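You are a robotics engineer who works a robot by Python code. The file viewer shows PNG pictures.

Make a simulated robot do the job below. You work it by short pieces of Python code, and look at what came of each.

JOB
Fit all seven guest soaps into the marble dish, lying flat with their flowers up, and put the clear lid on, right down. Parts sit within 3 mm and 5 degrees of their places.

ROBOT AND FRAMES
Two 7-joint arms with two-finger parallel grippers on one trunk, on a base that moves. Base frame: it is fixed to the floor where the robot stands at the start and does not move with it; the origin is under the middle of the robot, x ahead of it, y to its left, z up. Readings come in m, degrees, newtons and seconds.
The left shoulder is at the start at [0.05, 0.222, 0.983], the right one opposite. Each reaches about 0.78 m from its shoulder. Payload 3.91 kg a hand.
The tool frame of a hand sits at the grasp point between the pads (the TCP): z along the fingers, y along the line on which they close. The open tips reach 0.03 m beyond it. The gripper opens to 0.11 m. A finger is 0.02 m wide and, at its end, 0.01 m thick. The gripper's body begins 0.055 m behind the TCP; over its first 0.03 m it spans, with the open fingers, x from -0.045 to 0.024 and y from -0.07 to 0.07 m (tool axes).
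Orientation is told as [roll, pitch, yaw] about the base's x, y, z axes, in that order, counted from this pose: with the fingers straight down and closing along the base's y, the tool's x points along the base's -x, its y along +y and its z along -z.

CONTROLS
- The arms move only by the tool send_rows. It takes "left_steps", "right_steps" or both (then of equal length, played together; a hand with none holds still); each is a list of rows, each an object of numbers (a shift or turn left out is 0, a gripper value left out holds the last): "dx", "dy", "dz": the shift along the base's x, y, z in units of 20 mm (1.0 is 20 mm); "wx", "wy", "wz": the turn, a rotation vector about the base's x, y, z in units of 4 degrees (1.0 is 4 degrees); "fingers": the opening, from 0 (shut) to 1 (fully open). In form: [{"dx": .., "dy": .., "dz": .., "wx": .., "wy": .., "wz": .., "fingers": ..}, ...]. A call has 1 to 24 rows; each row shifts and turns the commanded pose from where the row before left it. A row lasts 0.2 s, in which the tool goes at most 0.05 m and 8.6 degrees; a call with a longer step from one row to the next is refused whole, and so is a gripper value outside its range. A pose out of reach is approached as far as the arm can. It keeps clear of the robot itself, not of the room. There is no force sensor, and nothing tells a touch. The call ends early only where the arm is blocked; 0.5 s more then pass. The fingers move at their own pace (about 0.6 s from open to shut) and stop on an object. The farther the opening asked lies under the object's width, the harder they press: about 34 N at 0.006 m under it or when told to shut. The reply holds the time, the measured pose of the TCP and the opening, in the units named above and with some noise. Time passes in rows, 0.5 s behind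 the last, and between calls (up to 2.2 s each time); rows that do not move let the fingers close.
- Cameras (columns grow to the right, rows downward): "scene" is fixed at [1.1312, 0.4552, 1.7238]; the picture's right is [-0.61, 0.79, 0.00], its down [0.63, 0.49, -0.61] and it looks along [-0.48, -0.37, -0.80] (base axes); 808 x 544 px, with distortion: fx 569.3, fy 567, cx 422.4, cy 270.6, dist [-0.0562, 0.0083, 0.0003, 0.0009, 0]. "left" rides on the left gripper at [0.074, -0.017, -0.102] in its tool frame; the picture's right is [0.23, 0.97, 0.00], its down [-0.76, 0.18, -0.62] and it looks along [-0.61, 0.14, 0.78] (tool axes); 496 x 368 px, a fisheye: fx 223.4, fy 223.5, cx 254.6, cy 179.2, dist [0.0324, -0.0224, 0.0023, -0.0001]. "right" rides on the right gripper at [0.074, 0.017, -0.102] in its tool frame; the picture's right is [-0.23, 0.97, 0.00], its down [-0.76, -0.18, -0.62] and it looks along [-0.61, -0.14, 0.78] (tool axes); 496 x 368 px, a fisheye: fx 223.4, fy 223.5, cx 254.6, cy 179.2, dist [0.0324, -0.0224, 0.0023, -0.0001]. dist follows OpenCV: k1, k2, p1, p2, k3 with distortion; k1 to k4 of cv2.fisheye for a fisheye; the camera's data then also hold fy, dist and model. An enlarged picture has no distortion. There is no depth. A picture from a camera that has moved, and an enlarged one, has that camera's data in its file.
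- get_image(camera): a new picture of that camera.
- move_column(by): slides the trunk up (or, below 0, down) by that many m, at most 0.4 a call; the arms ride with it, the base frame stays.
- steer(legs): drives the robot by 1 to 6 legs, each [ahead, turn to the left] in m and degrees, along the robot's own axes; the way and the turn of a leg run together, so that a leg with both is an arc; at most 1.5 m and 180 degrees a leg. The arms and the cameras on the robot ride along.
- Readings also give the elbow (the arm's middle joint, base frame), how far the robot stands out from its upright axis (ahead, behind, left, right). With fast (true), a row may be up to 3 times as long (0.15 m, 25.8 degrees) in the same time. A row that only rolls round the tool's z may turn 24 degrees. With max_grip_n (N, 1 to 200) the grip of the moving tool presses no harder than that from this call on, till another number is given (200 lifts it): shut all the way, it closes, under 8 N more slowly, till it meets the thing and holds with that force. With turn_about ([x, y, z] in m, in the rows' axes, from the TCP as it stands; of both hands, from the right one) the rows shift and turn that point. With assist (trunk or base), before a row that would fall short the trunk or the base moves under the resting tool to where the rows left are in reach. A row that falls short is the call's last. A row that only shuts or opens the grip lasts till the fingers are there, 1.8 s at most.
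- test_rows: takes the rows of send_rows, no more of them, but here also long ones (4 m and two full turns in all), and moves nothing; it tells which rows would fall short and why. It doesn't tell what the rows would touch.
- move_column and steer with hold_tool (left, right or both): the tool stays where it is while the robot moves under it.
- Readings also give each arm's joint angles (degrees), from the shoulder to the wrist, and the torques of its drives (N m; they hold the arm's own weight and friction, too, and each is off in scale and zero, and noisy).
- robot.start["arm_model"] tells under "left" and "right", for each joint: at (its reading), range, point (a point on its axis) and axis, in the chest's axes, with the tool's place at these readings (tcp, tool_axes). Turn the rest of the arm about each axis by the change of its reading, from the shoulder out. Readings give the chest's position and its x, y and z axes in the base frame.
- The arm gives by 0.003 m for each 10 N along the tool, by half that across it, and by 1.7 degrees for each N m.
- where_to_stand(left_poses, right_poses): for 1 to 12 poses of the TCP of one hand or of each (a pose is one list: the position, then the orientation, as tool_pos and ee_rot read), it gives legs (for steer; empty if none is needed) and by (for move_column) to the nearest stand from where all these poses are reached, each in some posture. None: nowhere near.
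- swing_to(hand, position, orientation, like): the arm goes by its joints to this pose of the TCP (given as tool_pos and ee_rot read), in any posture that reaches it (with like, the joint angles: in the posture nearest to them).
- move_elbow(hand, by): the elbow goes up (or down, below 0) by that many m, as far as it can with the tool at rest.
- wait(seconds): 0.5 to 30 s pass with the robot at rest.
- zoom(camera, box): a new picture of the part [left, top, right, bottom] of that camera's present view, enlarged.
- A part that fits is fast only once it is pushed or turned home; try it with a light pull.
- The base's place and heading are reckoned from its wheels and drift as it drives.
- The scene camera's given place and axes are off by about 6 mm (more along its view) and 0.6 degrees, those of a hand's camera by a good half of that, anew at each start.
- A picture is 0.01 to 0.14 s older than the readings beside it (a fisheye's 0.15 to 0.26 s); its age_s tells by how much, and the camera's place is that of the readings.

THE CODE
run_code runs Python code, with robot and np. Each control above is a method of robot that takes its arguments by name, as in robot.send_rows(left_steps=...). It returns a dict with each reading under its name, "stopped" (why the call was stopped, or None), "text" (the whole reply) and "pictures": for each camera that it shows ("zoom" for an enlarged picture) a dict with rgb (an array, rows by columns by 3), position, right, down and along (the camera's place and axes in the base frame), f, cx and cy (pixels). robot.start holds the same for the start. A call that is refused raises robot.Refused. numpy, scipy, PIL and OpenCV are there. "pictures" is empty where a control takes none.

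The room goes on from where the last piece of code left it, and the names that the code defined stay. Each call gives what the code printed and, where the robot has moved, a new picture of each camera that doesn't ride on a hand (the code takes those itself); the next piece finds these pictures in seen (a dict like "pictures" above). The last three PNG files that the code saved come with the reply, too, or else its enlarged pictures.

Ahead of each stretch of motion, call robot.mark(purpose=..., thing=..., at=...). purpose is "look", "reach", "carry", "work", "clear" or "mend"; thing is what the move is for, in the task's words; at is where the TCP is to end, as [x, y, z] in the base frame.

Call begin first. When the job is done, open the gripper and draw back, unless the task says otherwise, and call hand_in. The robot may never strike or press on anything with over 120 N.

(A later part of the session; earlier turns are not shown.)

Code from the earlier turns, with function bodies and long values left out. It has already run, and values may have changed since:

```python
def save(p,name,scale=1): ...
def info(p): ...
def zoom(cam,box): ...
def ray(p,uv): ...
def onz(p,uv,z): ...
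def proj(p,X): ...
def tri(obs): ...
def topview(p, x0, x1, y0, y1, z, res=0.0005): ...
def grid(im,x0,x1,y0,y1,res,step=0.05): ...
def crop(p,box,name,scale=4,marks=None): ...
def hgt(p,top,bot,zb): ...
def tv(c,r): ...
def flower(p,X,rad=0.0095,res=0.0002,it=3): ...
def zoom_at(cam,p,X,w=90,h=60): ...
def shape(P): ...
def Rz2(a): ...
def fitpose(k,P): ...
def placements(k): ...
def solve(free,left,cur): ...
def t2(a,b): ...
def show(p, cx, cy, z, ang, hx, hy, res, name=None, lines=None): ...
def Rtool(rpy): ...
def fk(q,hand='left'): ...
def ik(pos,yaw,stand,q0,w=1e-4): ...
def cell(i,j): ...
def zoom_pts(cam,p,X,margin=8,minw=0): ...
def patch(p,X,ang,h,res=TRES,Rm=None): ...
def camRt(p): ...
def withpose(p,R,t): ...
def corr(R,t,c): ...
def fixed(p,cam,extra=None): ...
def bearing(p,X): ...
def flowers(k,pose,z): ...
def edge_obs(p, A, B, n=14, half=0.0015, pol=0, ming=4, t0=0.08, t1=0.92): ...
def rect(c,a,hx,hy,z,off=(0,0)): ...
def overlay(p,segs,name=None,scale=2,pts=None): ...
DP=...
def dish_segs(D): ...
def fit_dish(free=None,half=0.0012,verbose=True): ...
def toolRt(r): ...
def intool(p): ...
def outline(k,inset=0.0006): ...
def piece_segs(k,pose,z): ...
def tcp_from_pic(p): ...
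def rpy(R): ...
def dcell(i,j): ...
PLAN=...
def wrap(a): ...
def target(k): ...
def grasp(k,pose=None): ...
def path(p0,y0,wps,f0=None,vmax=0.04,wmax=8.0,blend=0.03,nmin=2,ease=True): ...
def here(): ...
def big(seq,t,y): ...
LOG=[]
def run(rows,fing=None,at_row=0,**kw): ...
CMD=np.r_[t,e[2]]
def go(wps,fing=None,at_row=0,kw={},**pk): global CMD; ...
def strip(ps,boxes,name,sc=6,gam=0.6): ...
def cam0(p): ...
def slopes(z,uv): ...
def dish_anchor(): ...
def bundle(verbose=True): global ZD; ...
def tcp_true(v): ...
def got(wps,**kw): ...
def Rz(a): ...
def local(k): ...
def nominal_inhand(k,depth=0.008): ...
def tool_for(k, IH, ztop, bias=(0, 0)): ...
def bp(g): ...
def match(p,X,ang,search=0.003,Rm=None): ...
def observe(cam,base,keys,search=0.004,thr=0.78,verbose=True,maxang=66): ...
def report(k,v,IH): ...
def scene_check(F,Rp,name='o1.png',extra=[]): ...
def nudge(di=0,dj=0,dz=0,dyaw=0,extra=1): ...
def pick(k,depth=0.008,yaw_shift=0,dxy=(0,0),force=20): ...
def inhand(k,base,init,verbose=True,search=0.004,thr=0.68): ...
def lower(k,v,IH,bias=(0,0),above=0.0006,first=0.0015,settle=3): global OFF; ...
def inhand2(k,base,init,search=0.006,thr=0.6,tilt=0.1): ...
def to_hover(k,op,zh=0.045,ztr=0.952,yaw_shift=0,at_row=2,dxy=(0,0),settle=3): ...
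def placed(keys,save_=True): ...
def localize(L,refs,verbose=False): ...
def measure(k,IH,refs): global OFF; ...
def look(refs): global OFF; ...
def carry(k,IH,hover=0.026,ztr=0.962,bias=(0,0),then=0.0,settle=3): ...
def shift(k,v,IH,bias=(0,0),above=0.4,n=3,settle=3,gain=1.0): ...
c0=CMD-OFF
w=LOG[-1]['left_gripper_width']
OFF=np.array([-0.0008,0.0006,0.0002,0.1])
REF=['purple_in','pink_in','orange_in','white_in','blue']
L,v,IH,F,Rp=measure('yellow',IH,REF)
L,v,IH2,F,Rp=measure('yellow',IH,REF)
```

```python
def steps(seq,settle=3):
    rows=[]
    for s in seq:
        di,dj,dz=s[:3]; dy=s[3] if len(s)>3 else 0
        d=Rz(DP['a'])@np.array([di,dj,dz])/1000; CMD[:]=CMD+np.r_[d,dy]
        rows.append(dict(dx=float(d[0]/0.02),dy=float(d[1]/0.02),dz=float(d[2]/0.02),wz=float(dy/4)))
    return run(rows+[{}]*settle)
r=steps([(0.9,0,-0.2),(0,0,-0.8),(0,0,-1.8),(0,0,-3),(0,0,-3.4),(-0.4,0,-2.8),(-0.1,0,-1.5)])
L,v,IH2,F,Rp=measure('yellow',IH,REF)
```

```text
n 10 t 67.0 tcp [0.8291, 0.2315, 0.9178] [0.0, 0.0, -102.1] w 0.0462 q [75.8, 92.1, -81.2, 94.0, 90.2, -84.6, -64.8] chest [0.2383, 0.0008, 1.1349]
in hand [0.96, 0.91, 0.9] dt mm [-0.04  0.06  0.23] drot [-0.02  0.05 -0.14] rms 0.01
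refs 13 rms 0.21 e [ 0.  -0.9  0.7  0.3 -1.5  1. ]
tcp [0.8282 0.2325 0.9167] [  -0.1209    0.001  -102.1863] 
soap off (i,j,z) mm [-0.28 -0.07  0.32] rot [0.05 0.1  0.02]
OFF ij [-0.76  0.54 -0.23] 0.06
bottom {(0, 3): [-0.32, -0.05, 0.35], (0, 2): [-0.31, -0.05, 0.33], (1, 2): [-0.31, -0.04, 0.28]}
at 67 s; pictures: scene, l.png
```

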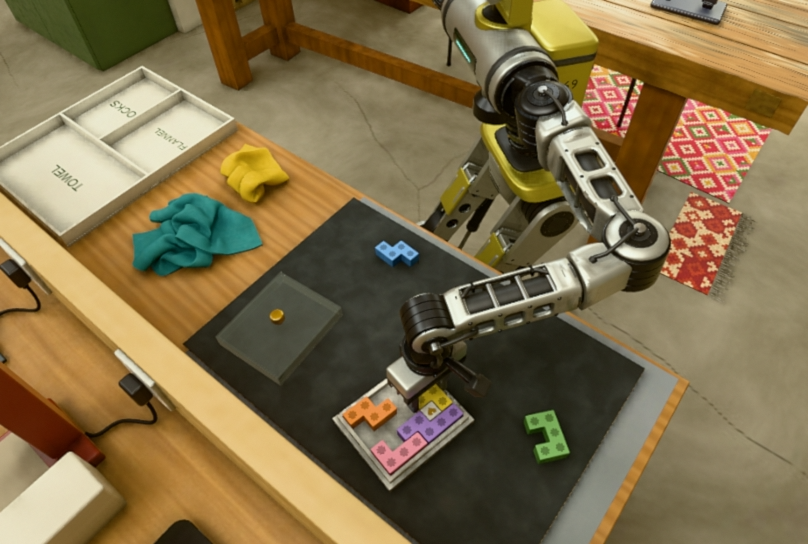

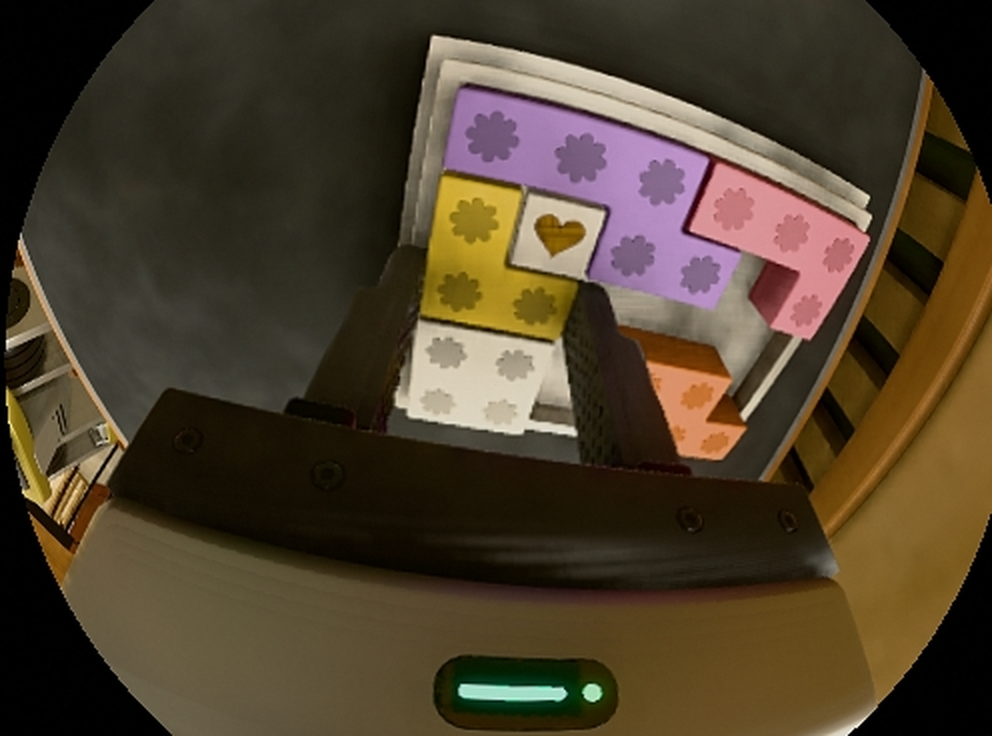

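```python
c0=CMD-OFF; g,yw,rot=grasp('blue')
tt=robot.test_rows(left_steps=big([([c0[0],c0[1],0.952],c0[3]),([*g,0.952],yw),([*g,0.903],yw)],c0[:3],c0[3]))['text']; print(tt); assert 'every row' in tt
robot.mark(purpose='clear',thing='yellow guest soap',at=[float(c0[0]),float(c0[1]),0.95])
r=run([{}],fing=0.055)
OFF[2]=0.0003
r=to_hover('blue',0.059,zh=0.046)
zs=placed(['purple','pink','orange','white','yellow'])
L,v=look(['blue','white_in','yellow_in','purple_in','orange_in'])
```

```text
every row is in reach
n 1 t 67.6 tcp [0.8291, 0.2315, 0.9178] [0.1, 0.0, -102.1] w 0.0552 q [75.8, 92.1, -81.2, 94.0, 90.2, -84.6, -64.8] chest [0.2383, 0.0008, 1.1349]
n 16 t 70.9 tcp [0.6229, 0.0022, 0.9275] [0.2, 0.1, -95.3] w 0.0591 q [79.7, 65.7, -83.1, 134.9, 85.1, -91.4, 9.0] chest [0.2374, 0.0009, 1.1361]
purple yaw 0.05 {(3, 3): [-0.36, 0.4], (2, 3): [-0.37, 0.38], (2, 4): [-0.37, 0.39], (1, 4): [-0.37, 0.35], (0, 4): [-0.38, 0.32]}
pink yaw -0.18 {(3, 4): [0.54, 0.01], (4, 4): [0.53, -0.05], (5, 4): [0.54, -0.14], (5, 3): [0.45, -0.13]}
orange yaw -0.18 {(5, 0): [0.21, -0.17], (4, 0): [0.21, -0.1], (4, 1): [0.29, -0.09], (3, 1): [0.28, -0.02]}
white yaw 0.14 {(1, 1): [-0.73, -0.71], (1, 0): [-0.67, -0.71], (0, 0): [-0.67, -0.76], (0, 1): [-0.72, -0.78]}
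yellow yaw 0.04 {(0, 3): [-0.22, -0.22], (0, 2): [-0.22, -0.2], (1, 2): [-0.21, -0.19]}
refs 4 rms 0.09 e [ 1.  -0.1 -1.1 -0.1  0.1  0.5]
true [0.6227 0.0029 0.9269] [  0.1958   0.096  -95.2857] OFF [-0.0009  0.001   0.0006 -0.0388]
at 71 s; pictures: scene, s.png, l.png
```

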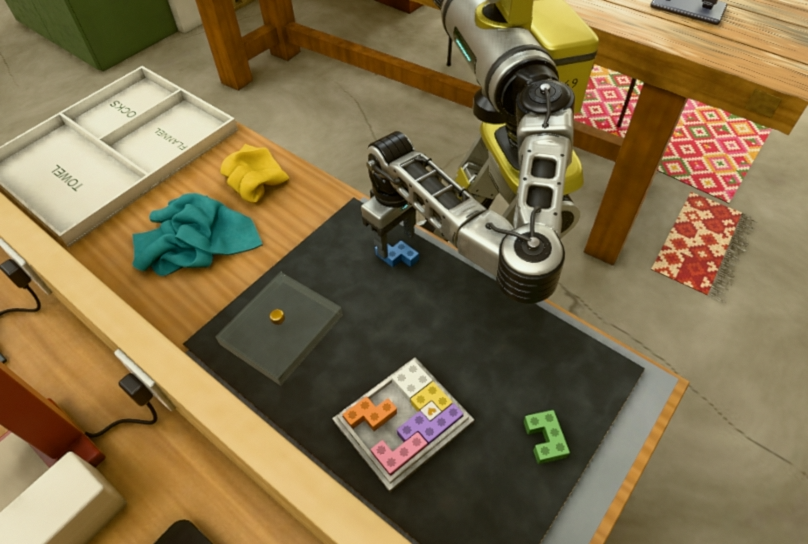

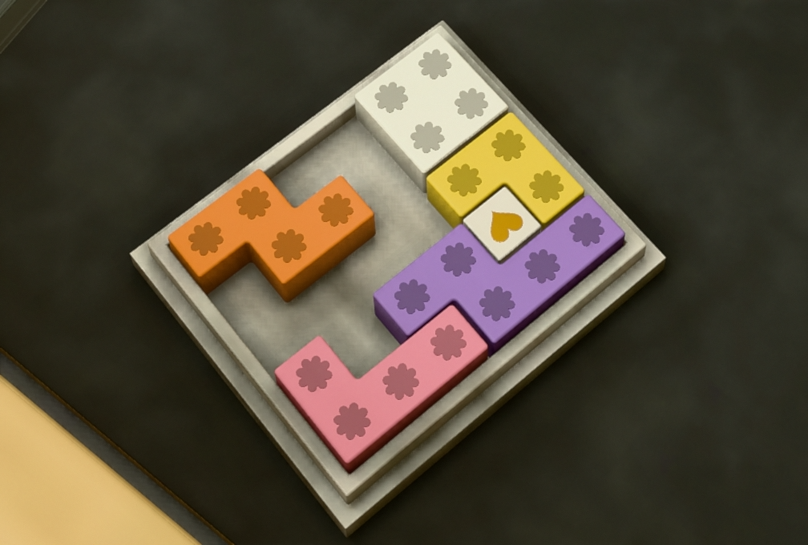

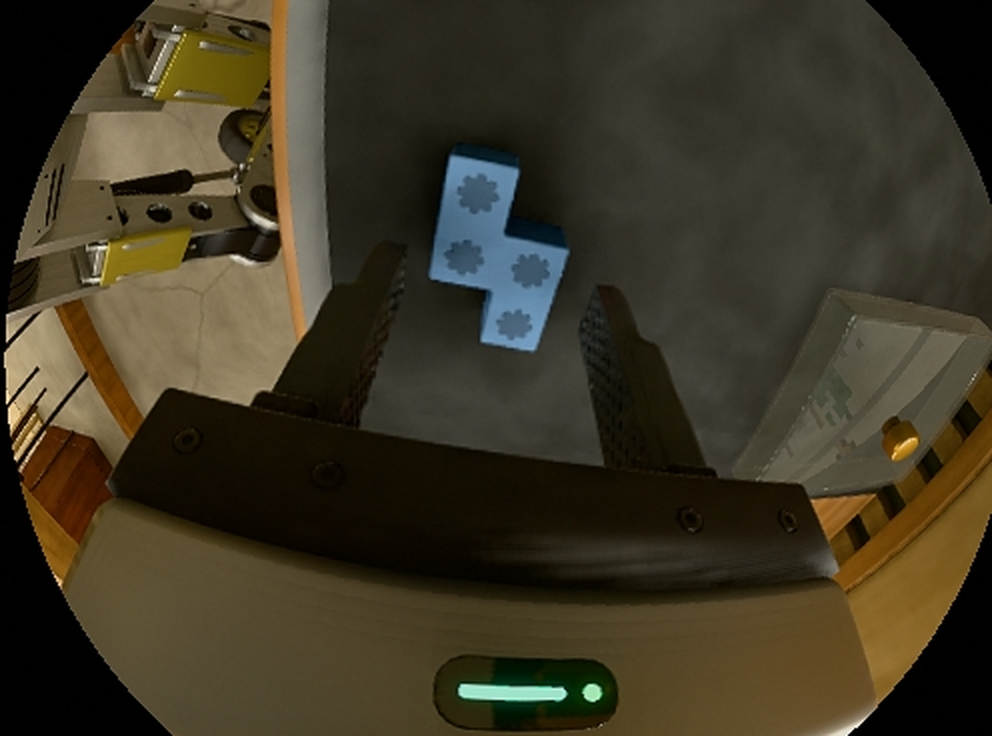

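```python
vB=v; ZlD=zoom('left',[425,195,475,245]); ZlE=zoom('left',[385,125,445,185])
IH=pick('blue')
w=LOG[-1]['left_gripper_width']; assert 0.044<w<0.049
OFF=np.array([-0.0008,0.0007,0.0,0.1])
r=carry('blue',IH,hover=0.0255,bias=(0.3,-0.1),settle=5)
REF=['purple_in','pink_in','orange_in','white_in','yellow_in']
L,v,IH,F,Rp=measure('blue',IH,REF); zs=scene_check(F,Rp,name=None)
```

```text
n 5 t 72.2 tcp [0.6221, 0.003, 0.9039] [0.1, 0.1, -95.3] w 0.0591 q [76.4, 65.5, -85.1, 134.3, 80.6, -88.7, 8.8] chest [0.2374, 0.0009, 1.1361]
n 1 t 72.9 tcp [0.6221, 0.003, 0.904] [0.3, 0.2, -95.4] w 0.0466 q [76.4, 65.5, -85.1, 134.3, 80.6, -88.7, 8.8] chest [0.2374, 0.0009, 1.1361]
in hand [0.94, 0.89, 0.87, 0.78] dt mm [ 0.11  0.04 -0.03] drot [ 0.04 -0.01  0.03] rms 0.19
n 21 t 77.2 tcp [0.9198, 0.2105, 0.9426] [0.0, -0.1, -101.6] w 0.0466 q [82.3, 73.4, -79.4, 64.3, 86.7, -91.8, -75.5] chest [0.2382, 0.0006, 1.1352]
in hand [0.95, 0.89, 0.88, 0.79] dt mm [ 0.06  0.03 -0.02] drot [ 0.08 -0.01  0.04] rms 0.08
refs 17 rms 0.28 e [ 2.2 -1.2 -0.4 -2.  -0.6  1.2]
tcp [0.9218 0.2118 0.9421] [  -0.0359   -0.0815 -101.6859] 
soap off (i,j,z) mm [-0.43 -0.62 25.98] rot [-0.1   0.12  0.34]
OFF ij [-0.23  0.96 -0.48] -0.25
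bottom {(4, 3): [-0.61, -0.73, 25.96], (4, 2): [-0.47, -0.73, 26.0], (5, 2): [-0.47, -0.59, 25.95], (5, 1): [-0.33, -0.59, 25.99]}
scene flower 0.95 [-0.02 -0.02  0.  ]
dish edges mm {'slab1': -0.0, 'slab2': -0.09, 'slab3': -0.07, 'in0': 0.48, 'in1': 0.05, 'in2': -0.14}
at 77 s; pictures: scene, l.png
```

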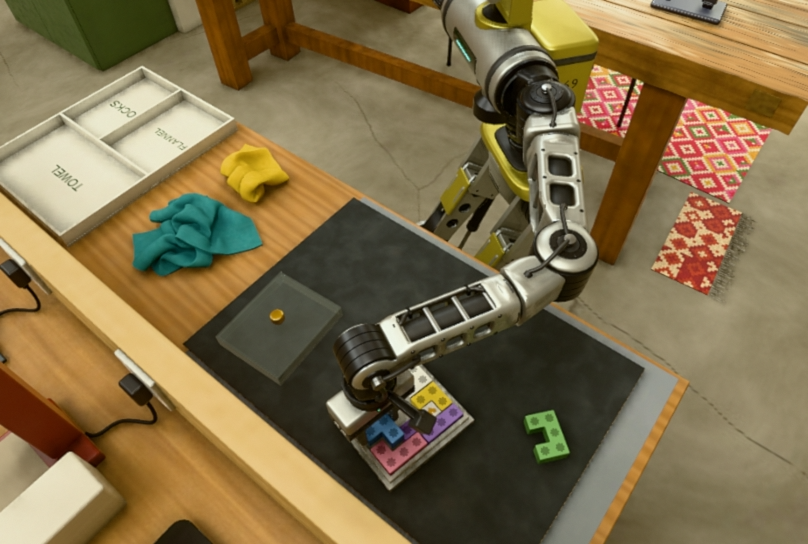

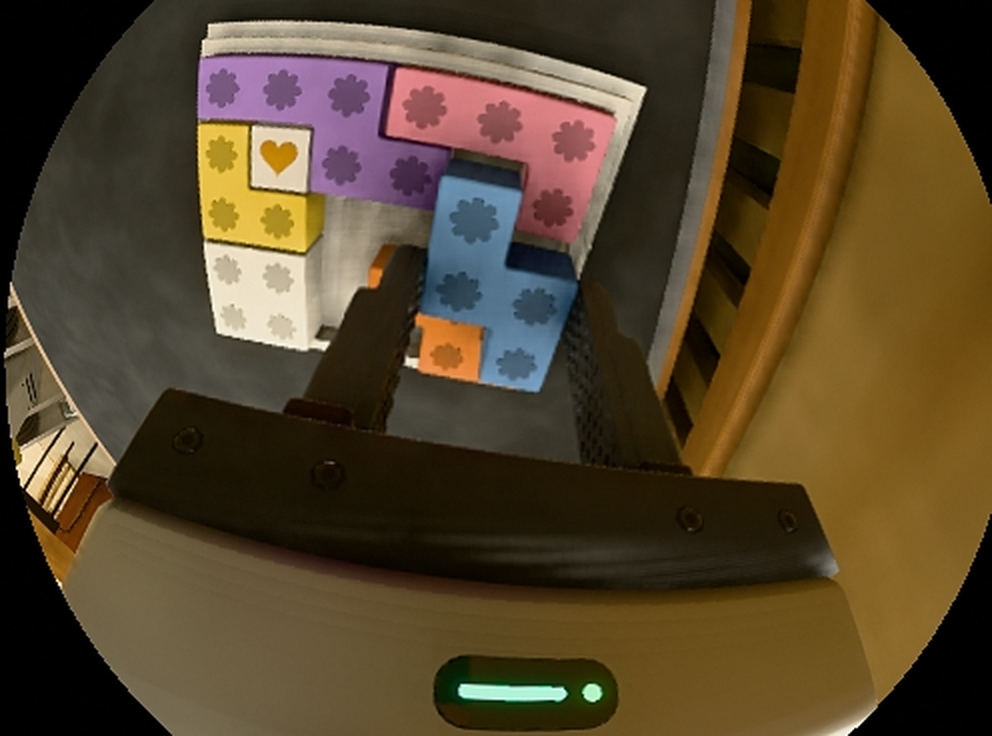

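```python
r=shift('blue',v,IH,bias=(0.25,-0.1),above=23.4,n=2,settle=4)
L,v,IH,F,Rp=measure('blue',IH,REF)
```

```text
shift ijz mm [ 0.72  0.56 -2.58] yaw -0.34
n 6 t 78.5 tcp [0.9221, 0.2113, 0.9393] [0.0, -0.1, -102.3] w 0.0466 q [81.9, 73.2, -79.5, 63.9, 86.8, -91.4, -76.3] chest [0.2382, 0.0006, 1.1352]
in hand [0.95, 0.89, 0.87, 0.79] dt mm [ 0.08  0.02 -0.03] drot [ 0.12 -0.02  0.04] rms 0.07
refs 17 rms 0.33 e [ 0.8  0.5  1.  -0.7 -0.4 -0.5]
tcp [0.9227 0.2124 0.9393] [  -0.0509   -0.1119 -102.1807] 
soap off (i,j,z) mm [ 0.36  0.11 23.13] rot [-0.13  0.17 -0.16]
OFF ij [-0.31  0.79 -0.2 ] -0.09
bottom {(4, 3): [0.36, 0.09, 23.11], (4, 2): [0.3, 0.09, 23.16], (5, 2): [0.3, 0.03, 23.1], (5, 1): [0.23, 0.03, 23.15]}
at 79 s; pictures: scene, l.png
```

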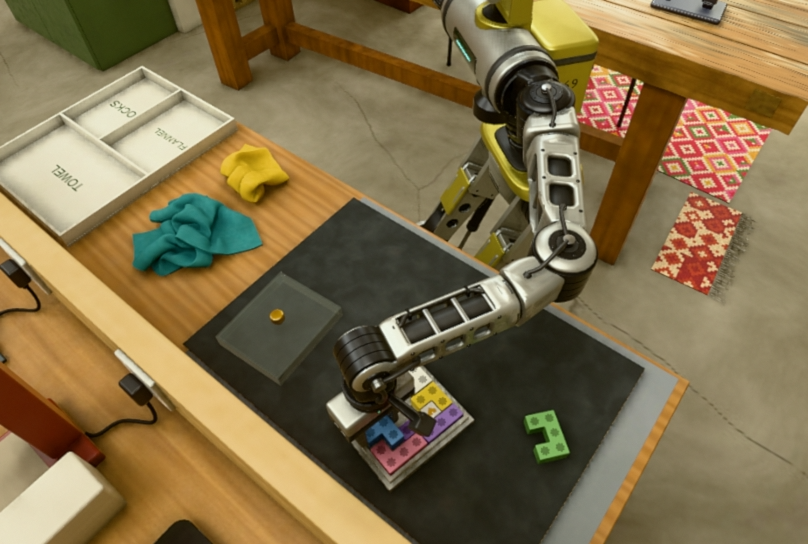

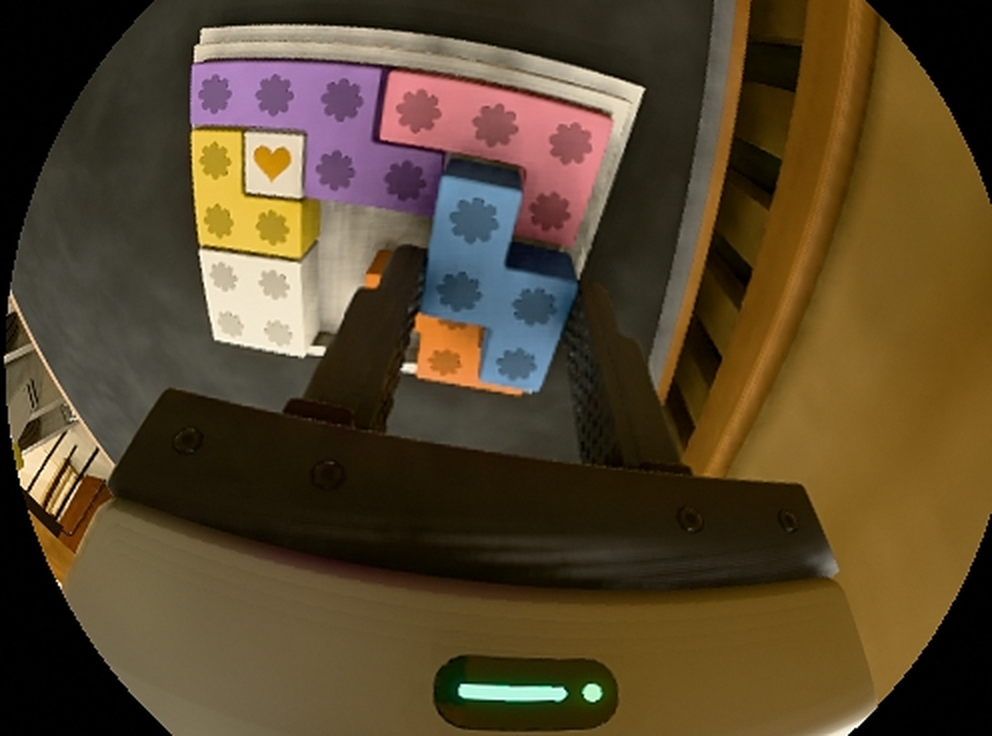

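```python
r=steps([(0,-0.1,-1.0),(0,0,-2.0),(-0.3,0,-2.8),(-0.2,0,-2.5),(0,0,-1.5)],settle=3)
L,v,IH2,F,Rp=measure('blue',IH,REF)
```

```text
n 8 t 80.2 tcp [0.922, 0.2103, 0.929] [0.0, -0.1, -102.3] w 0.0466 q [80.4, 73.2, -79.7, 64.0, 87.1, -89.8, -76.1] chest [0.2382, 0.0006, 1.1352]
in hand [0.95, 0.9, 0.88, 0.8] dt mm [ 0.08  0.03 -0.05] drot [ 0.12 -0.02  0.04] rms 0.03
refs 17 rms 0.32 e [ 2.1 -0.7 -0.4 -0.6 -1.1  0.8]
tcp [0.9221 0.2118 0.9285] [  -0.0675   -0.124  -102.178 ] 
soap off (i,j,z) mm [-0.09 -0.61 12.36] rot [-0.14  0.19 -0.16]
OFF ij [-0.36  1.4   0.78] -0.1
bottom {(4, 3): [-0.1, -0.63, 12.34], (4, 2): [-0.16, -0.63, 12.4], (5, 2): [-0.16, -0.7, 12.32], (5, 1): [-0.23, -0.7, 12.38]}
at 80 s; pictures: scene, l.png
```

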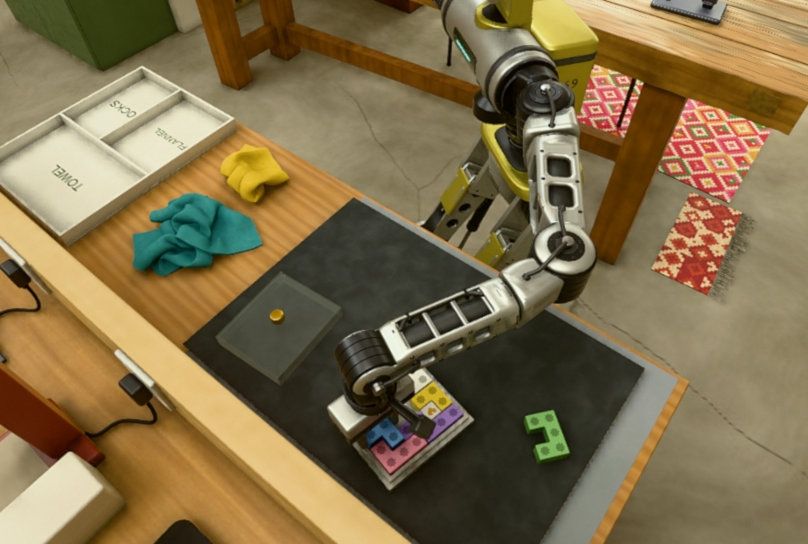

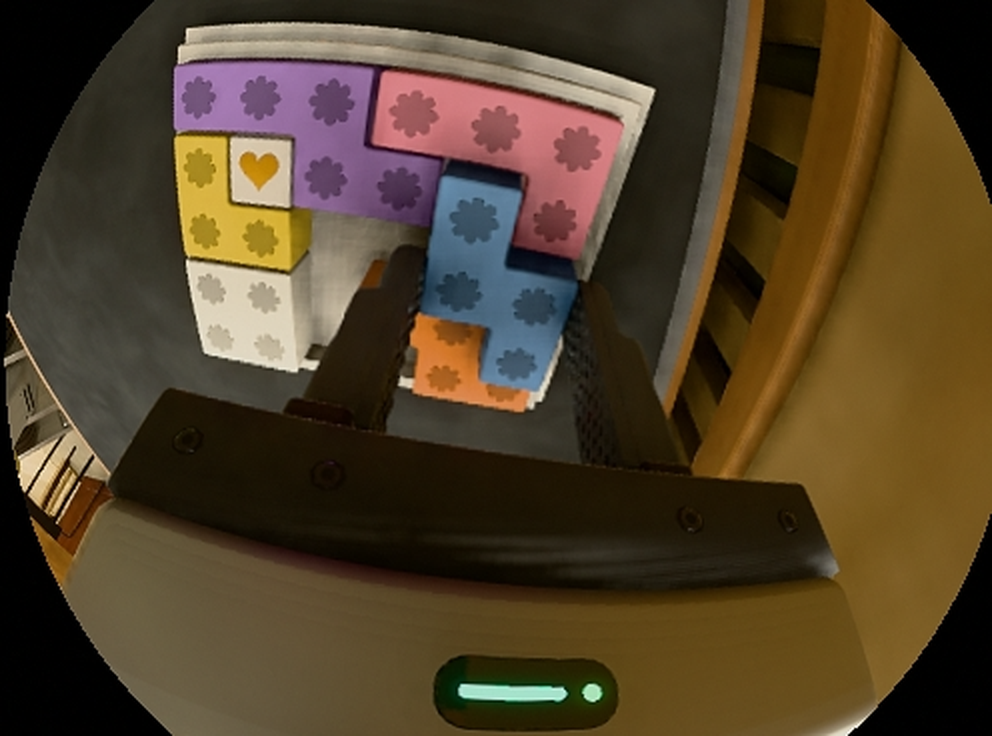

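```python
r=steps([(0,0.4,-1.0),(0,0,-2.2),(0,0,-3.0),(0.3,0,-2.8),(0.25,0,-2.0),(0,0,-1.2)],settle=3)
L,v,IH2,F,Rp=measure('blue',IH,REF)
```

```text
n 9 t 82.1 tcp [0.923, 0.2123, 0.9169] [0.0, -0.1, -102.3] w 0.0466 q [79.0, 72.9, -79.8, 63.3, 87.4, -88.2, -76.6] chest [0.2381, 0.0006, 1.1352]
in hand [0.96, 0.9, 0.88, 0.8] dt mm [ 0.07  0.03 -0.06] drot [ 0.11 -0.01  0.03] rms 0.03
refs 18 rms 1.09 e [ 0.7 -0.1 -1.2  1.3 -2.1  2.1]
tcp [0.9232 0.2131 0.9174] [  -0.1017   -0.0205 -102.2256] 
soap off (i,j,z) mm [0.67 0.92 1.23] rot [-0.03  0.22 -0.19]
OFF ij [-0.58  0.31 -0.28] -0.05
bottom {(4, 3): [0.67, 0.95, 1.26], (4, 2): [0.58, 0.95, 1.28], (5, 2): [0.58, 0.87, 1.19], (5, 1): [0.5, 0.87, 1.2]}
at 82 s; pictures: scene, l.png
```

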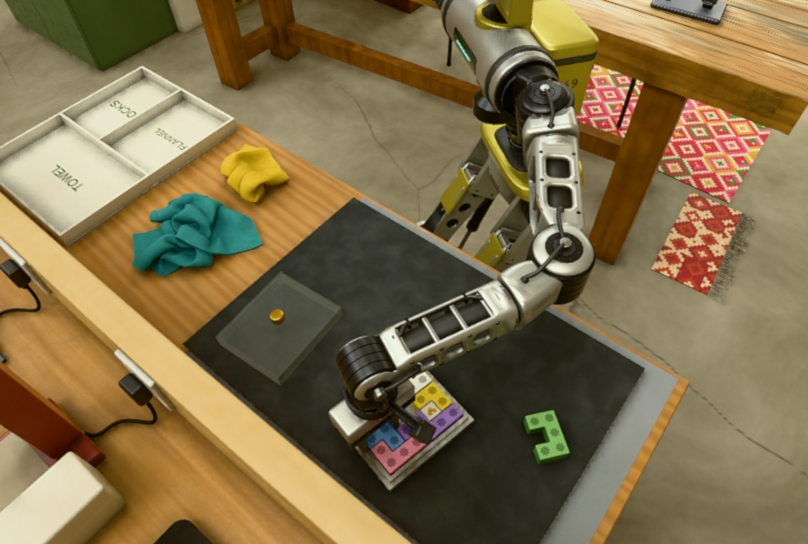

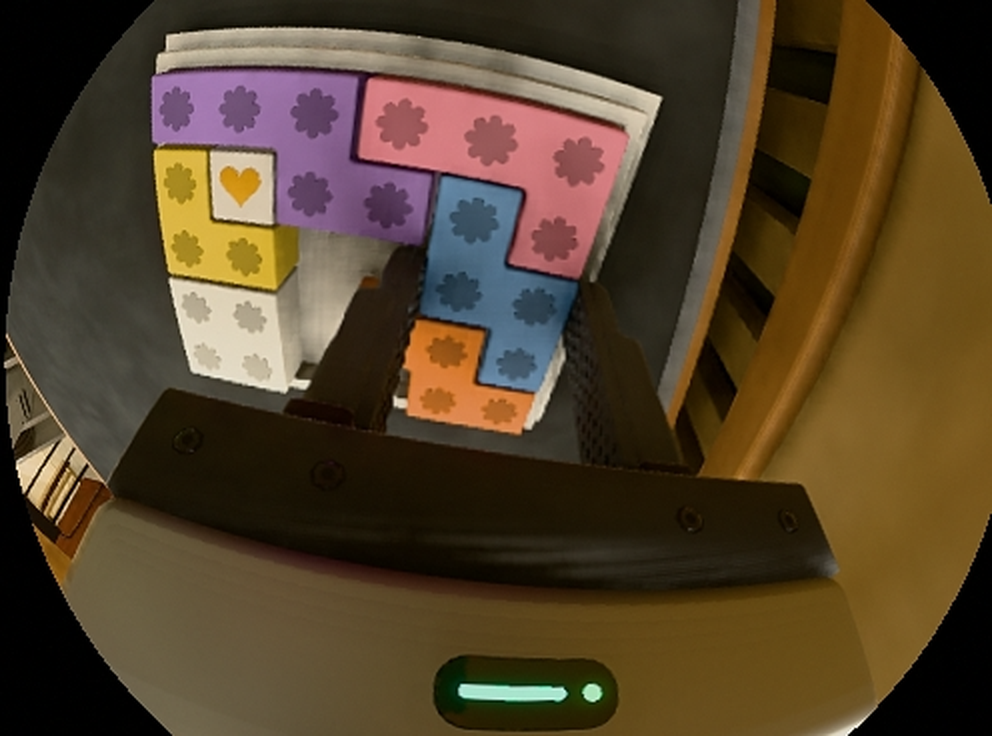

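```python
r=steps([(0,-0.3,-0.9)],settle=1)
c0=CMD-OFF
robot.mark(purpose='clear',thing='blue guest soap',at=[float(c0[0]),float(c0[1]),0.95])
r=run([{}],fing=0.054)
PLAN['green']['g']=(2.4,1)
OFF=np.array([-0.0003,0.0006,0.0003,0.0])
r=to_hover('green',0.083,zh=0.046,at_row=3)
zs=placed(['purple','pink','orange','white','yellow','blue'])
REF=['purple_in','pink_in','orange_in','white_in','yellow_in','blue_in']
L,v=look(['green']+REF)
```

```text
n 2 t 82.7 tcp [0.9216, 0.2106, 0.9166] [0.0, -0.1, -102.3] w 0.0466 q [78.8, 73.1, -79.9, 63.7, 87.4, -88.0, -76.4] chest [0.2382, 0.0006, 1.1352]
n 1 t 83.3 tcp [0.9216, 0.2106, 0.9166] [0.0, -0.1, -102.3] w 0.0537 q [78.8, 73.0, -79.9, 63.6, 87.4, -88.0, -76.4] chest [0.2381, 0.0006, 1.1352]
n 16 t 86.6 tcp [0.7603, 0.4157, 0.9275] [-0.1, 0.1, -39.8] w 0.0826 q [82.4, 116.5, -89.7, 90.7, 93.3, -83.5, -30.3] chest [0.2381, 0.0006, 1.1347]
purple yaw 0.06 {(3, 3): [-0.36, 0.4], (2, 3): [-0.37, 0.38], (2, 4): [-0.37, 0.39], (1, 4): [-0.37, 0.35], (0, 4): [-0.38, 0.33]}
pink yaw -0.07 {(3, 4): [0.57, 0.22], (4, 4): [0.57, 0.19], (5, 4): [0.56, 0.17], (5, 3): [0.52, 0.17]}
orange yaw -0.19 {(5, 0): [0.21, -0.19], (4, 0): [0.21, -0.12], (4, 1): [0.3, -0.12], (3, 1): [0.29, -0.04]}
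white yaw 0.15 {(1, 1): [-0.73, -0.71], (1, 0): [-0.67, -0.7], (0, 0): [-0.66, -0.76], (0, 1): [-0.72, -0.78]}
yellow yaw 0.04 {(0, 3): [-0.23, -0.22], (0, 2): [-0.22, -0.2], (1, 2): [-0.22, -0.19]}
blue yaw -0.10 {(4, 3): [0.2, 0.13], (4, 2): [0.16, 0.15], (5, 2): [0.15, 0.11], (5, 1): [0.1, 0.12]}
refs 5 rms 0.12 e [ 1.3 -0.4 -1.2 -0.2  0.5  0.4]
true [0.7592 0.4159 0.9278] [ -0.066    0.154  -39.7512] OFF [ 0.0012  0.0001 -0.0004  0.0389]
at 87 s; pictures: scene, s.png, l.png
```

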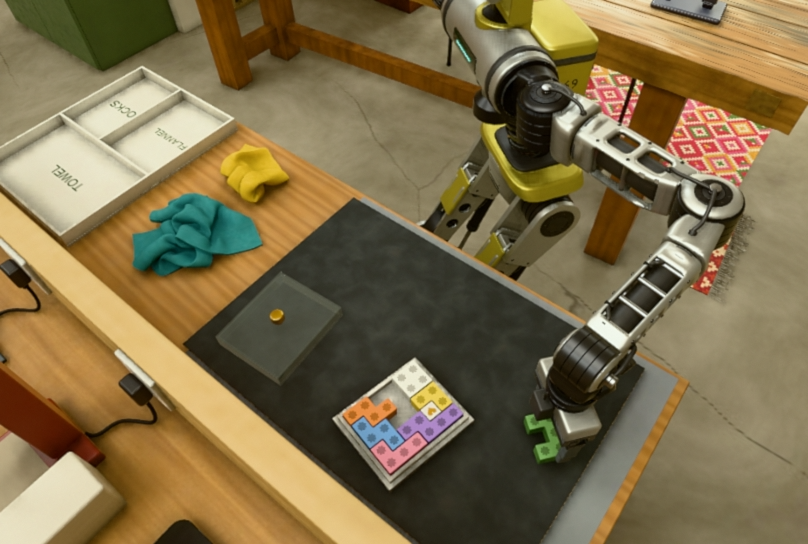

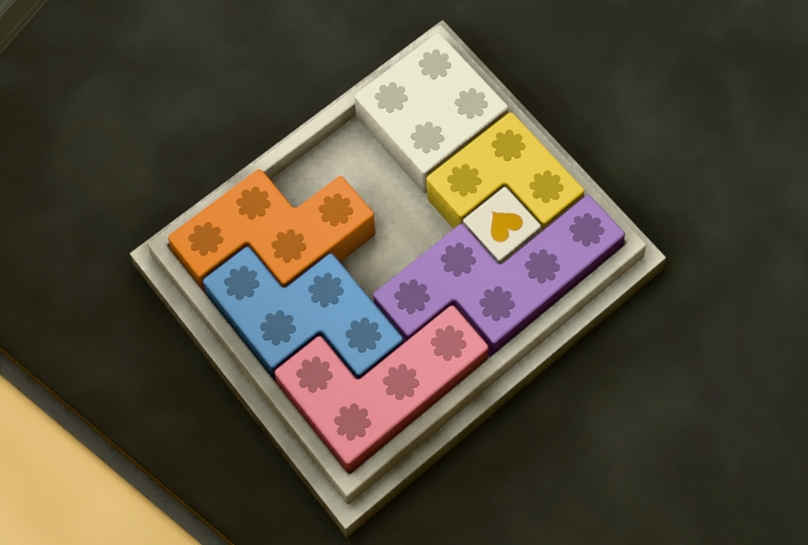

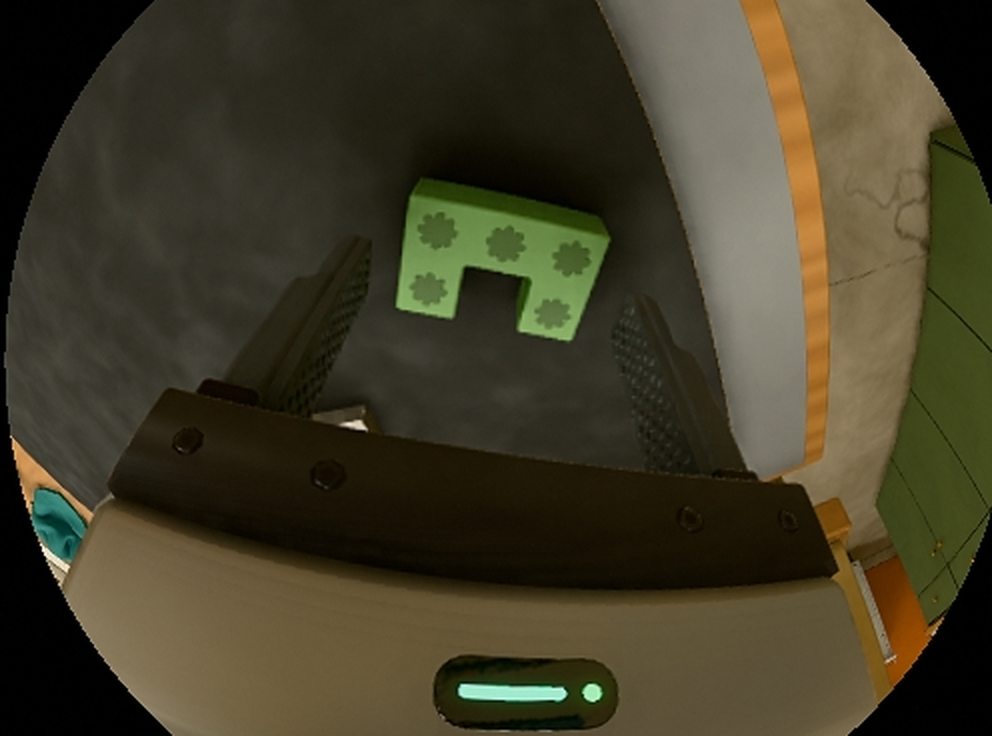

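```python
IH=pick('green',depth=0.0055)
```

```text
n 5 t 87.7 tcp [0.7621, 0.4148, 0.9053] [-0.1, 0.1, -39.8] w 0.0826 q [82.0, 115.5, -93.6, 90.0, 93.5, -79.2, -30.2] chest [0.2381, 0.0006, 1.1347]
n 1 t 88.7 tcp [0.7621, 0.415, 0.9053] [-0.1, 0.1, -39.8] w 0.0708 q [82.0, 115.5, -93.6, 90.0, 93.5, -79.2, -30.3] chest [0.2381, 0.0006, 1.1347]
in hand [0.79, 0.91, 0.92, 0.92, 0.78] dt mm [0.74 0.01 1.57] drot [-0.07  0.02 -0.08] rms 0.13
at 89 s; pictures: scene, l.png
```

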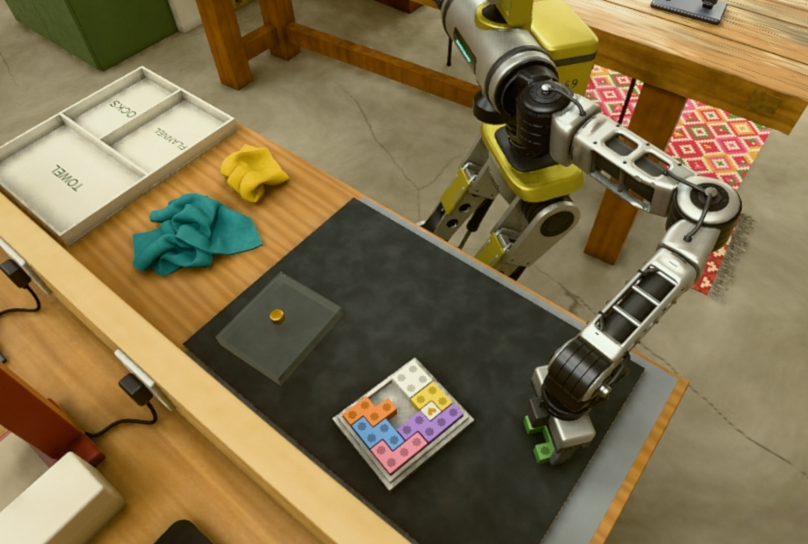

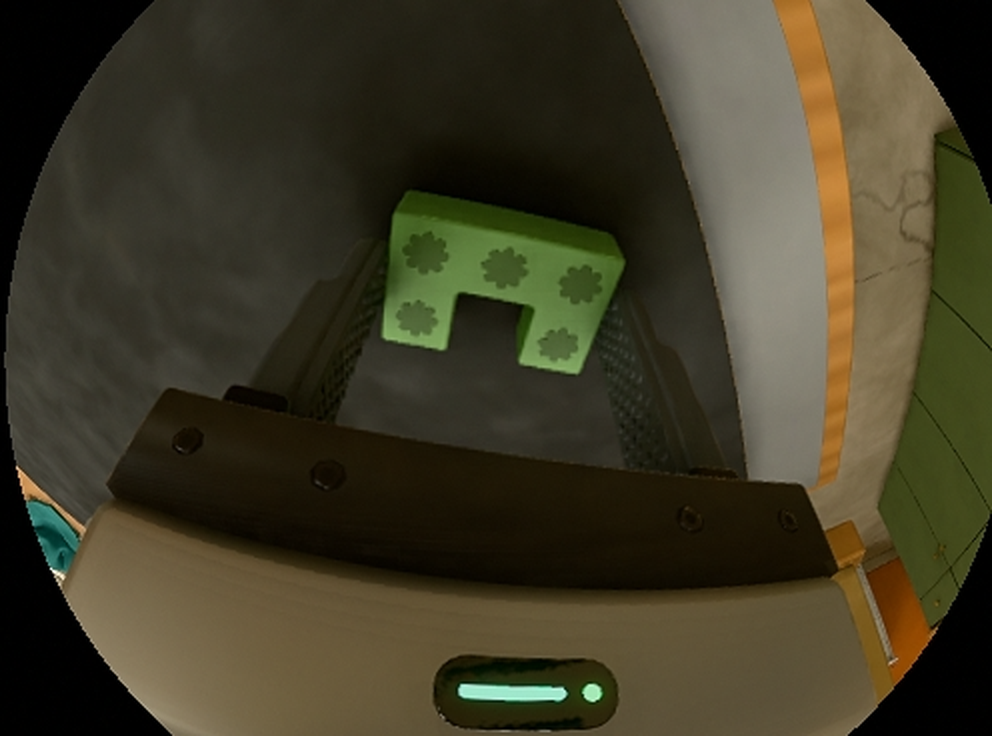

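```python
OFF=np.array([-0.0007,0.0008,0.0,0.0])
r=carry('green',IH,hover=0.0255,ztr=0.965,bias=(0,-0.05),settle=5)
L,v,IH,F,Rp=measure('green',IH,REF); zs=scene_check(F,Rp,name=None)
```

```text
n 17 t 92.2 tcp [0.8662, 0.1972, 0.9428] [-0.1, 0.1, -12.2] w 0.0708 q [76.5, 82.1, -75.1, 83.9, 88.1, -91.3, 24.8] chest [0.2373, -0.0008, 1.1354]
in hand [0.84, 0.92, 0.93, 0.93, 0.82] dt mm [0.74 0.02 1.58] drot [-0.08 -0.   -0.1 ] rms 0.14
refs 16 rms 0.26 e [ 0.3 -0.2 -0.4 -0.6 -1.7  0. ]
tcp [0.8675 0.1987 0.9425] [ -0.1594  -0.0148 -12.1728] 
soap off (i,j,z) mm [-1.13 -0.88 24.75] rot [-0.08 -0.02 -0.01]
OFF ij [0.29 1.41 0.74] 0.03
bottom {(3, 2): [-1.12, -0.91, 24.72], (2, 2): [-1.12, -0.9, 24.71], (2, 1): [-1.13, -0.9, 24.75], (2, 0): [-1.13, -0.9, 24.78], (3, 0): [-1.13, -0.91, 24.79]}
scene flower 0.96 [0.03 0.01 0.  ]
dish edges mm {'slab1': 0.01, 'slab2': -0.08, 'slab3': -0.07, 'in0': -0.07, 'in1': -0.04, 'in2': -0.14}
at 92 s; pictures: scene, l.png
```

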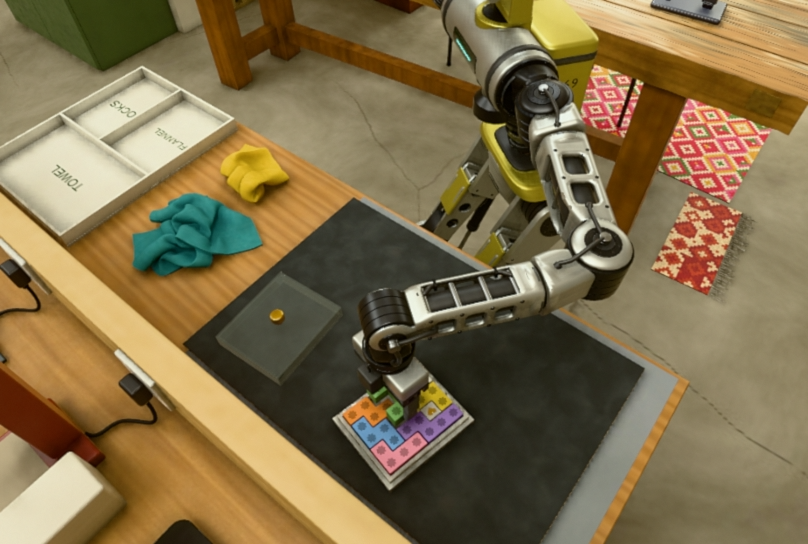

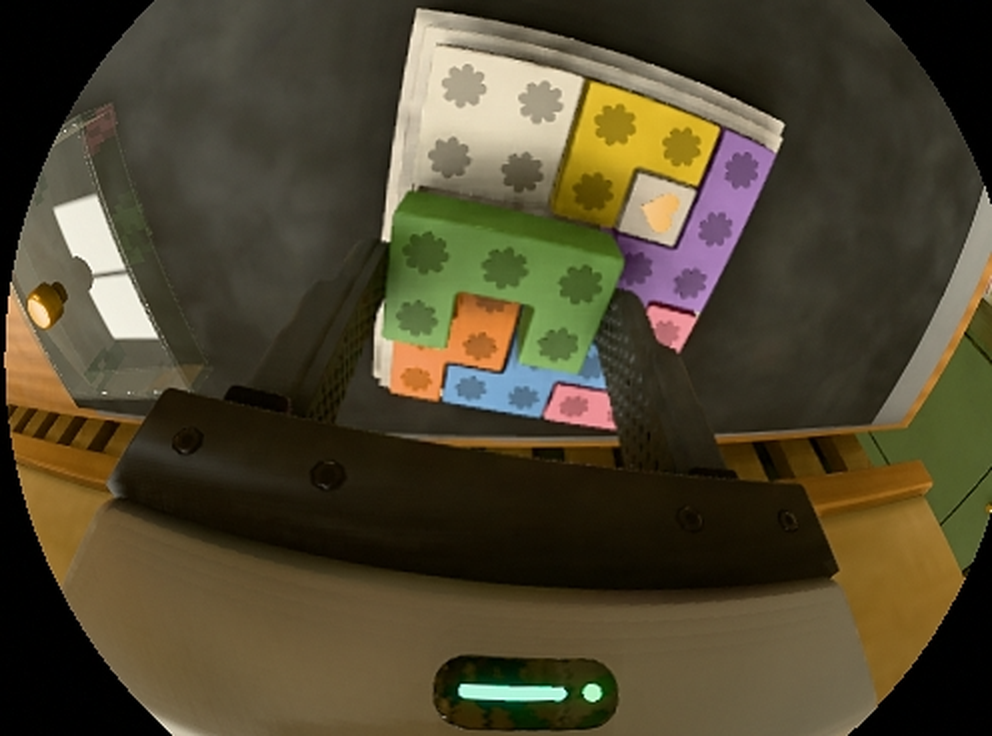

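```python
vG=v; ZlF=zoom('left',[5,130,45,175]); ZlG=zoom('left',[15,45,110,205])
r=shift('green',v,IH,bias=(0,-0.05),above=23.5,n=2,settle=4,gain=0.85)
L,v,IH,F,Rp=measure('green',IH,REF)
```

```text
shift ijz mm [ 0.96  0.73 -1.25] yaw 0.01
n 6 t 93.5 tcp [0.8681, 0.1991, 0.9433] [-0.1, 0.1, -12.2] w 0.0708 q [76.5, 82.0, -75.1, 83.6, 88.1, -91.2, 24.6] chest [0.2373, -0.0008, 1.1354]
in hand [0.84, 0.92, 0.94, 0.93, 0.82] dt mm [0.73 0.02 1.59] drot [-0.08 -0.   -0.1 ] rms 0.16
refs 15 rms 0.37 e [ 1.4 -0.4  0.5  0.1  0.9  0.2]
tcp [0.8684 0.1993 0.9422] [ -0.0691  -0.0268 -12.1741] 
soap off (i,j,z) mm [-0.41 -0.08 24.47] rot [ 0.01 -0.03 -0.01]
OFF ij [ 0.53  1.37 -0.24] 0.04
bottom {(3, 2): [-0.39, -0.07, 24.49], (2, 2): [-0.39, -0.07, 24.47], (2, 1): [-0.39, -0.07, 24.47], (2, 0): [-0.4, -0.07, 24.46], (3, 0): [-0.4, -0.07, 24.47]}
at 94 s; pictures: scene, l.png
```

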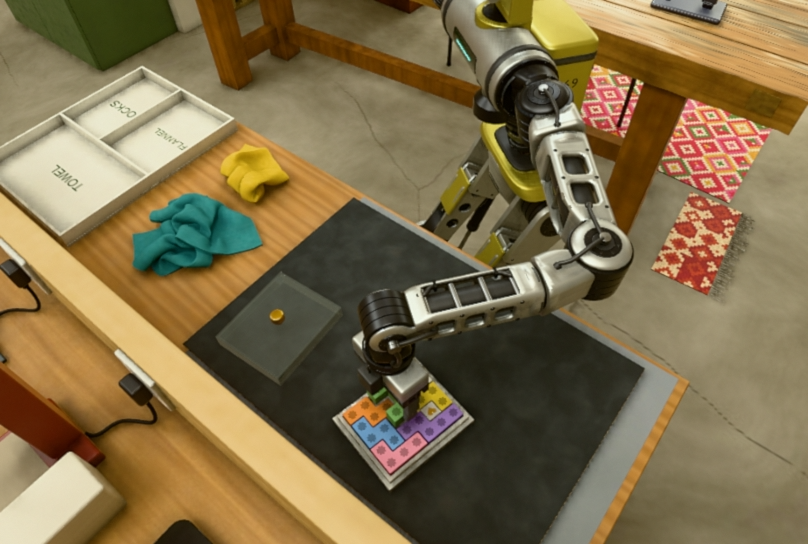

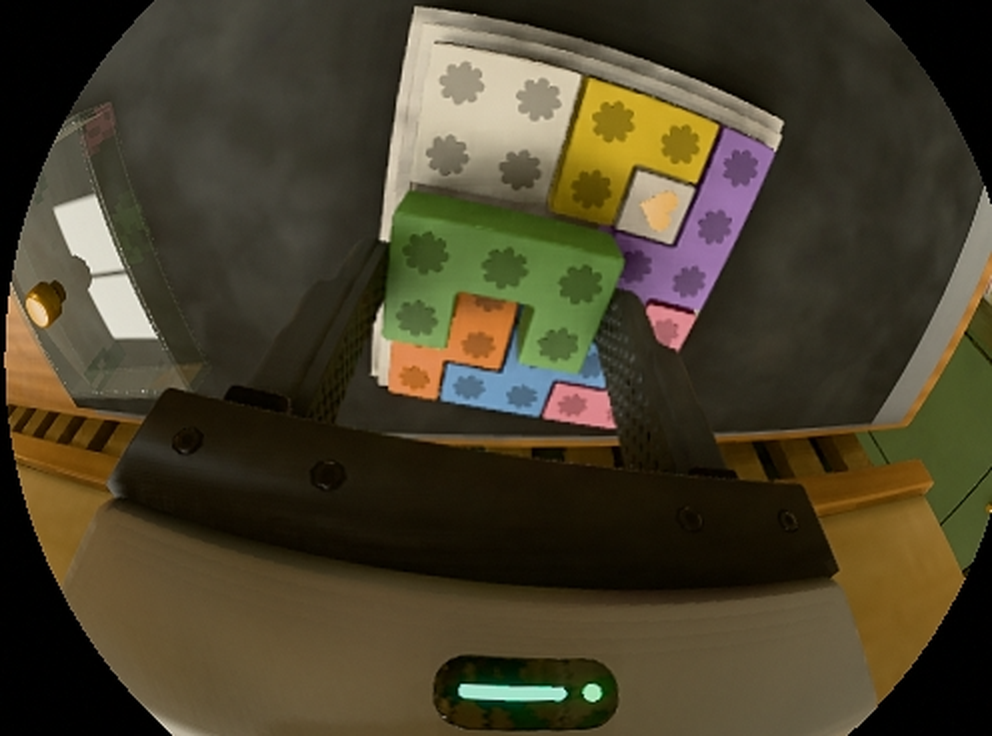

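```python
r=steps([(0.2,0,-1.0),(0,0,-1.6),(0,0,-1.8),(0,0,-1.2)],settle=3)
L,v,IH2,F,Rp=measure('green',IH,REF)
```

```text
n 7 t 95.0 tcp [0.8686, 0.1984, 0.9365] [-0.1, 0.1, -12.2] w 0.0708 q [75.8, 81.9, -75.4, 83.5, 88.1, -90.3, 24.5] chest [0.2373, -0.0008, 1.1354]
in hand [0.84, 0.92, 0.93, 0.92, 0.82] dt mm [0.73 0.02 1.58] drot [-0.09 -0.01 -0.1 ] rms 0.14
refs 15 rms 0.37 e [ 0.   0.1 -0.8 -1.2  0.6 -0.4]
tcp [0.8687 0.1994 0.9365] [ -0.0749  -0.025  -12.1548] 
soap off (i,j,z) mm [-0.08  0.05 18.7 ] rot [ 0.01 -0.03  0.01]
OFF ij [ 0.4   1.25 -0.07] 0.02
bottom {(3, 2): [-0.07, 0.06, 18.72], (2, 2): [-0.07, 0.05, 18.71], (2, 1): [-0.07, 0.05, 18.7], (2, 0): [-0.06, 0.05, 18.69], (3, 0): [-0.06, 0.06, 18.71]}
at 95 s; pictures: scene, l.png
```

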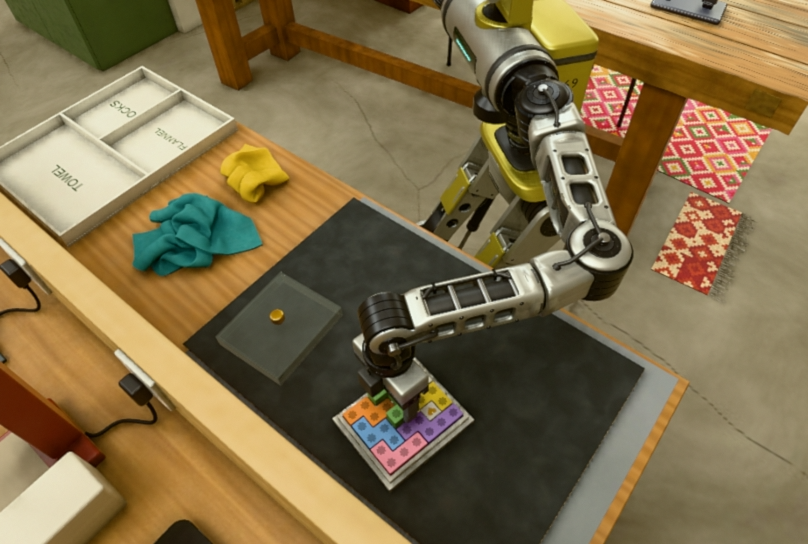

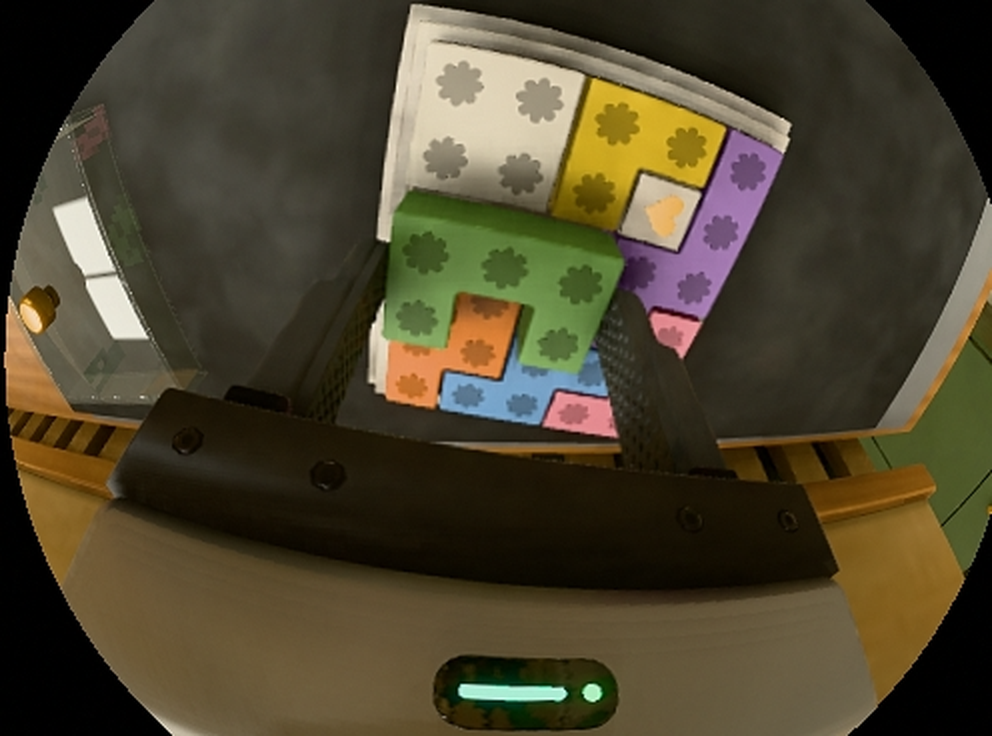

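```python
r=steps([(0,0.2,-1.5),(0,0,-2.5),(0,0,-2.5),(0,0,-2.3),(0,0,-1.5),(0,0,-0.8)],settle=3)
L,v,IH2,F,Rp=measure('green',IH,REF)
```

```text
n 9 t 96.9 tcp [0.8684, 0.1986, 0.9253] [-0.1, 0.1, -12.2] w 0.0708 q [74.5, 81.9, -76.0, 83.3, 88.1, -88.4, 24.5] chest [0.2373, -0.0008, 1.1354]
in hand [0.84, 0.92, 0.94, 0.93, 0.82] dt mm [0.73 0.02 1.58] drot [-0.09 -0.01 -0.1 ] rms 0.15
refs 18 rms 0.26 e [-0.2 -0.6  0.2 -0.8  0.2  1.2]
tcp [0.8688 0.1997 0.9252] [ -0.0813   0.0589 -12.1746] 
soap off (i,j,z) mm [-0.1   0.37  7.39] rot [ 0.    0.05 -0.01]
OFF ij [0.39 1.13 0.15] 0.04
bottom {(3, 2): [-0.12, 0.36, 7.38], (2, 2): [-0.12, 0.37, 7.4], (2, 1): [-0.12, 0.37, 7.4], (2, 0): [-0.13, 0.37, 7.4], (3, 0): [-0.13, 0.36, 7.38]}
at 97 s; pictures: scene, l.png
```

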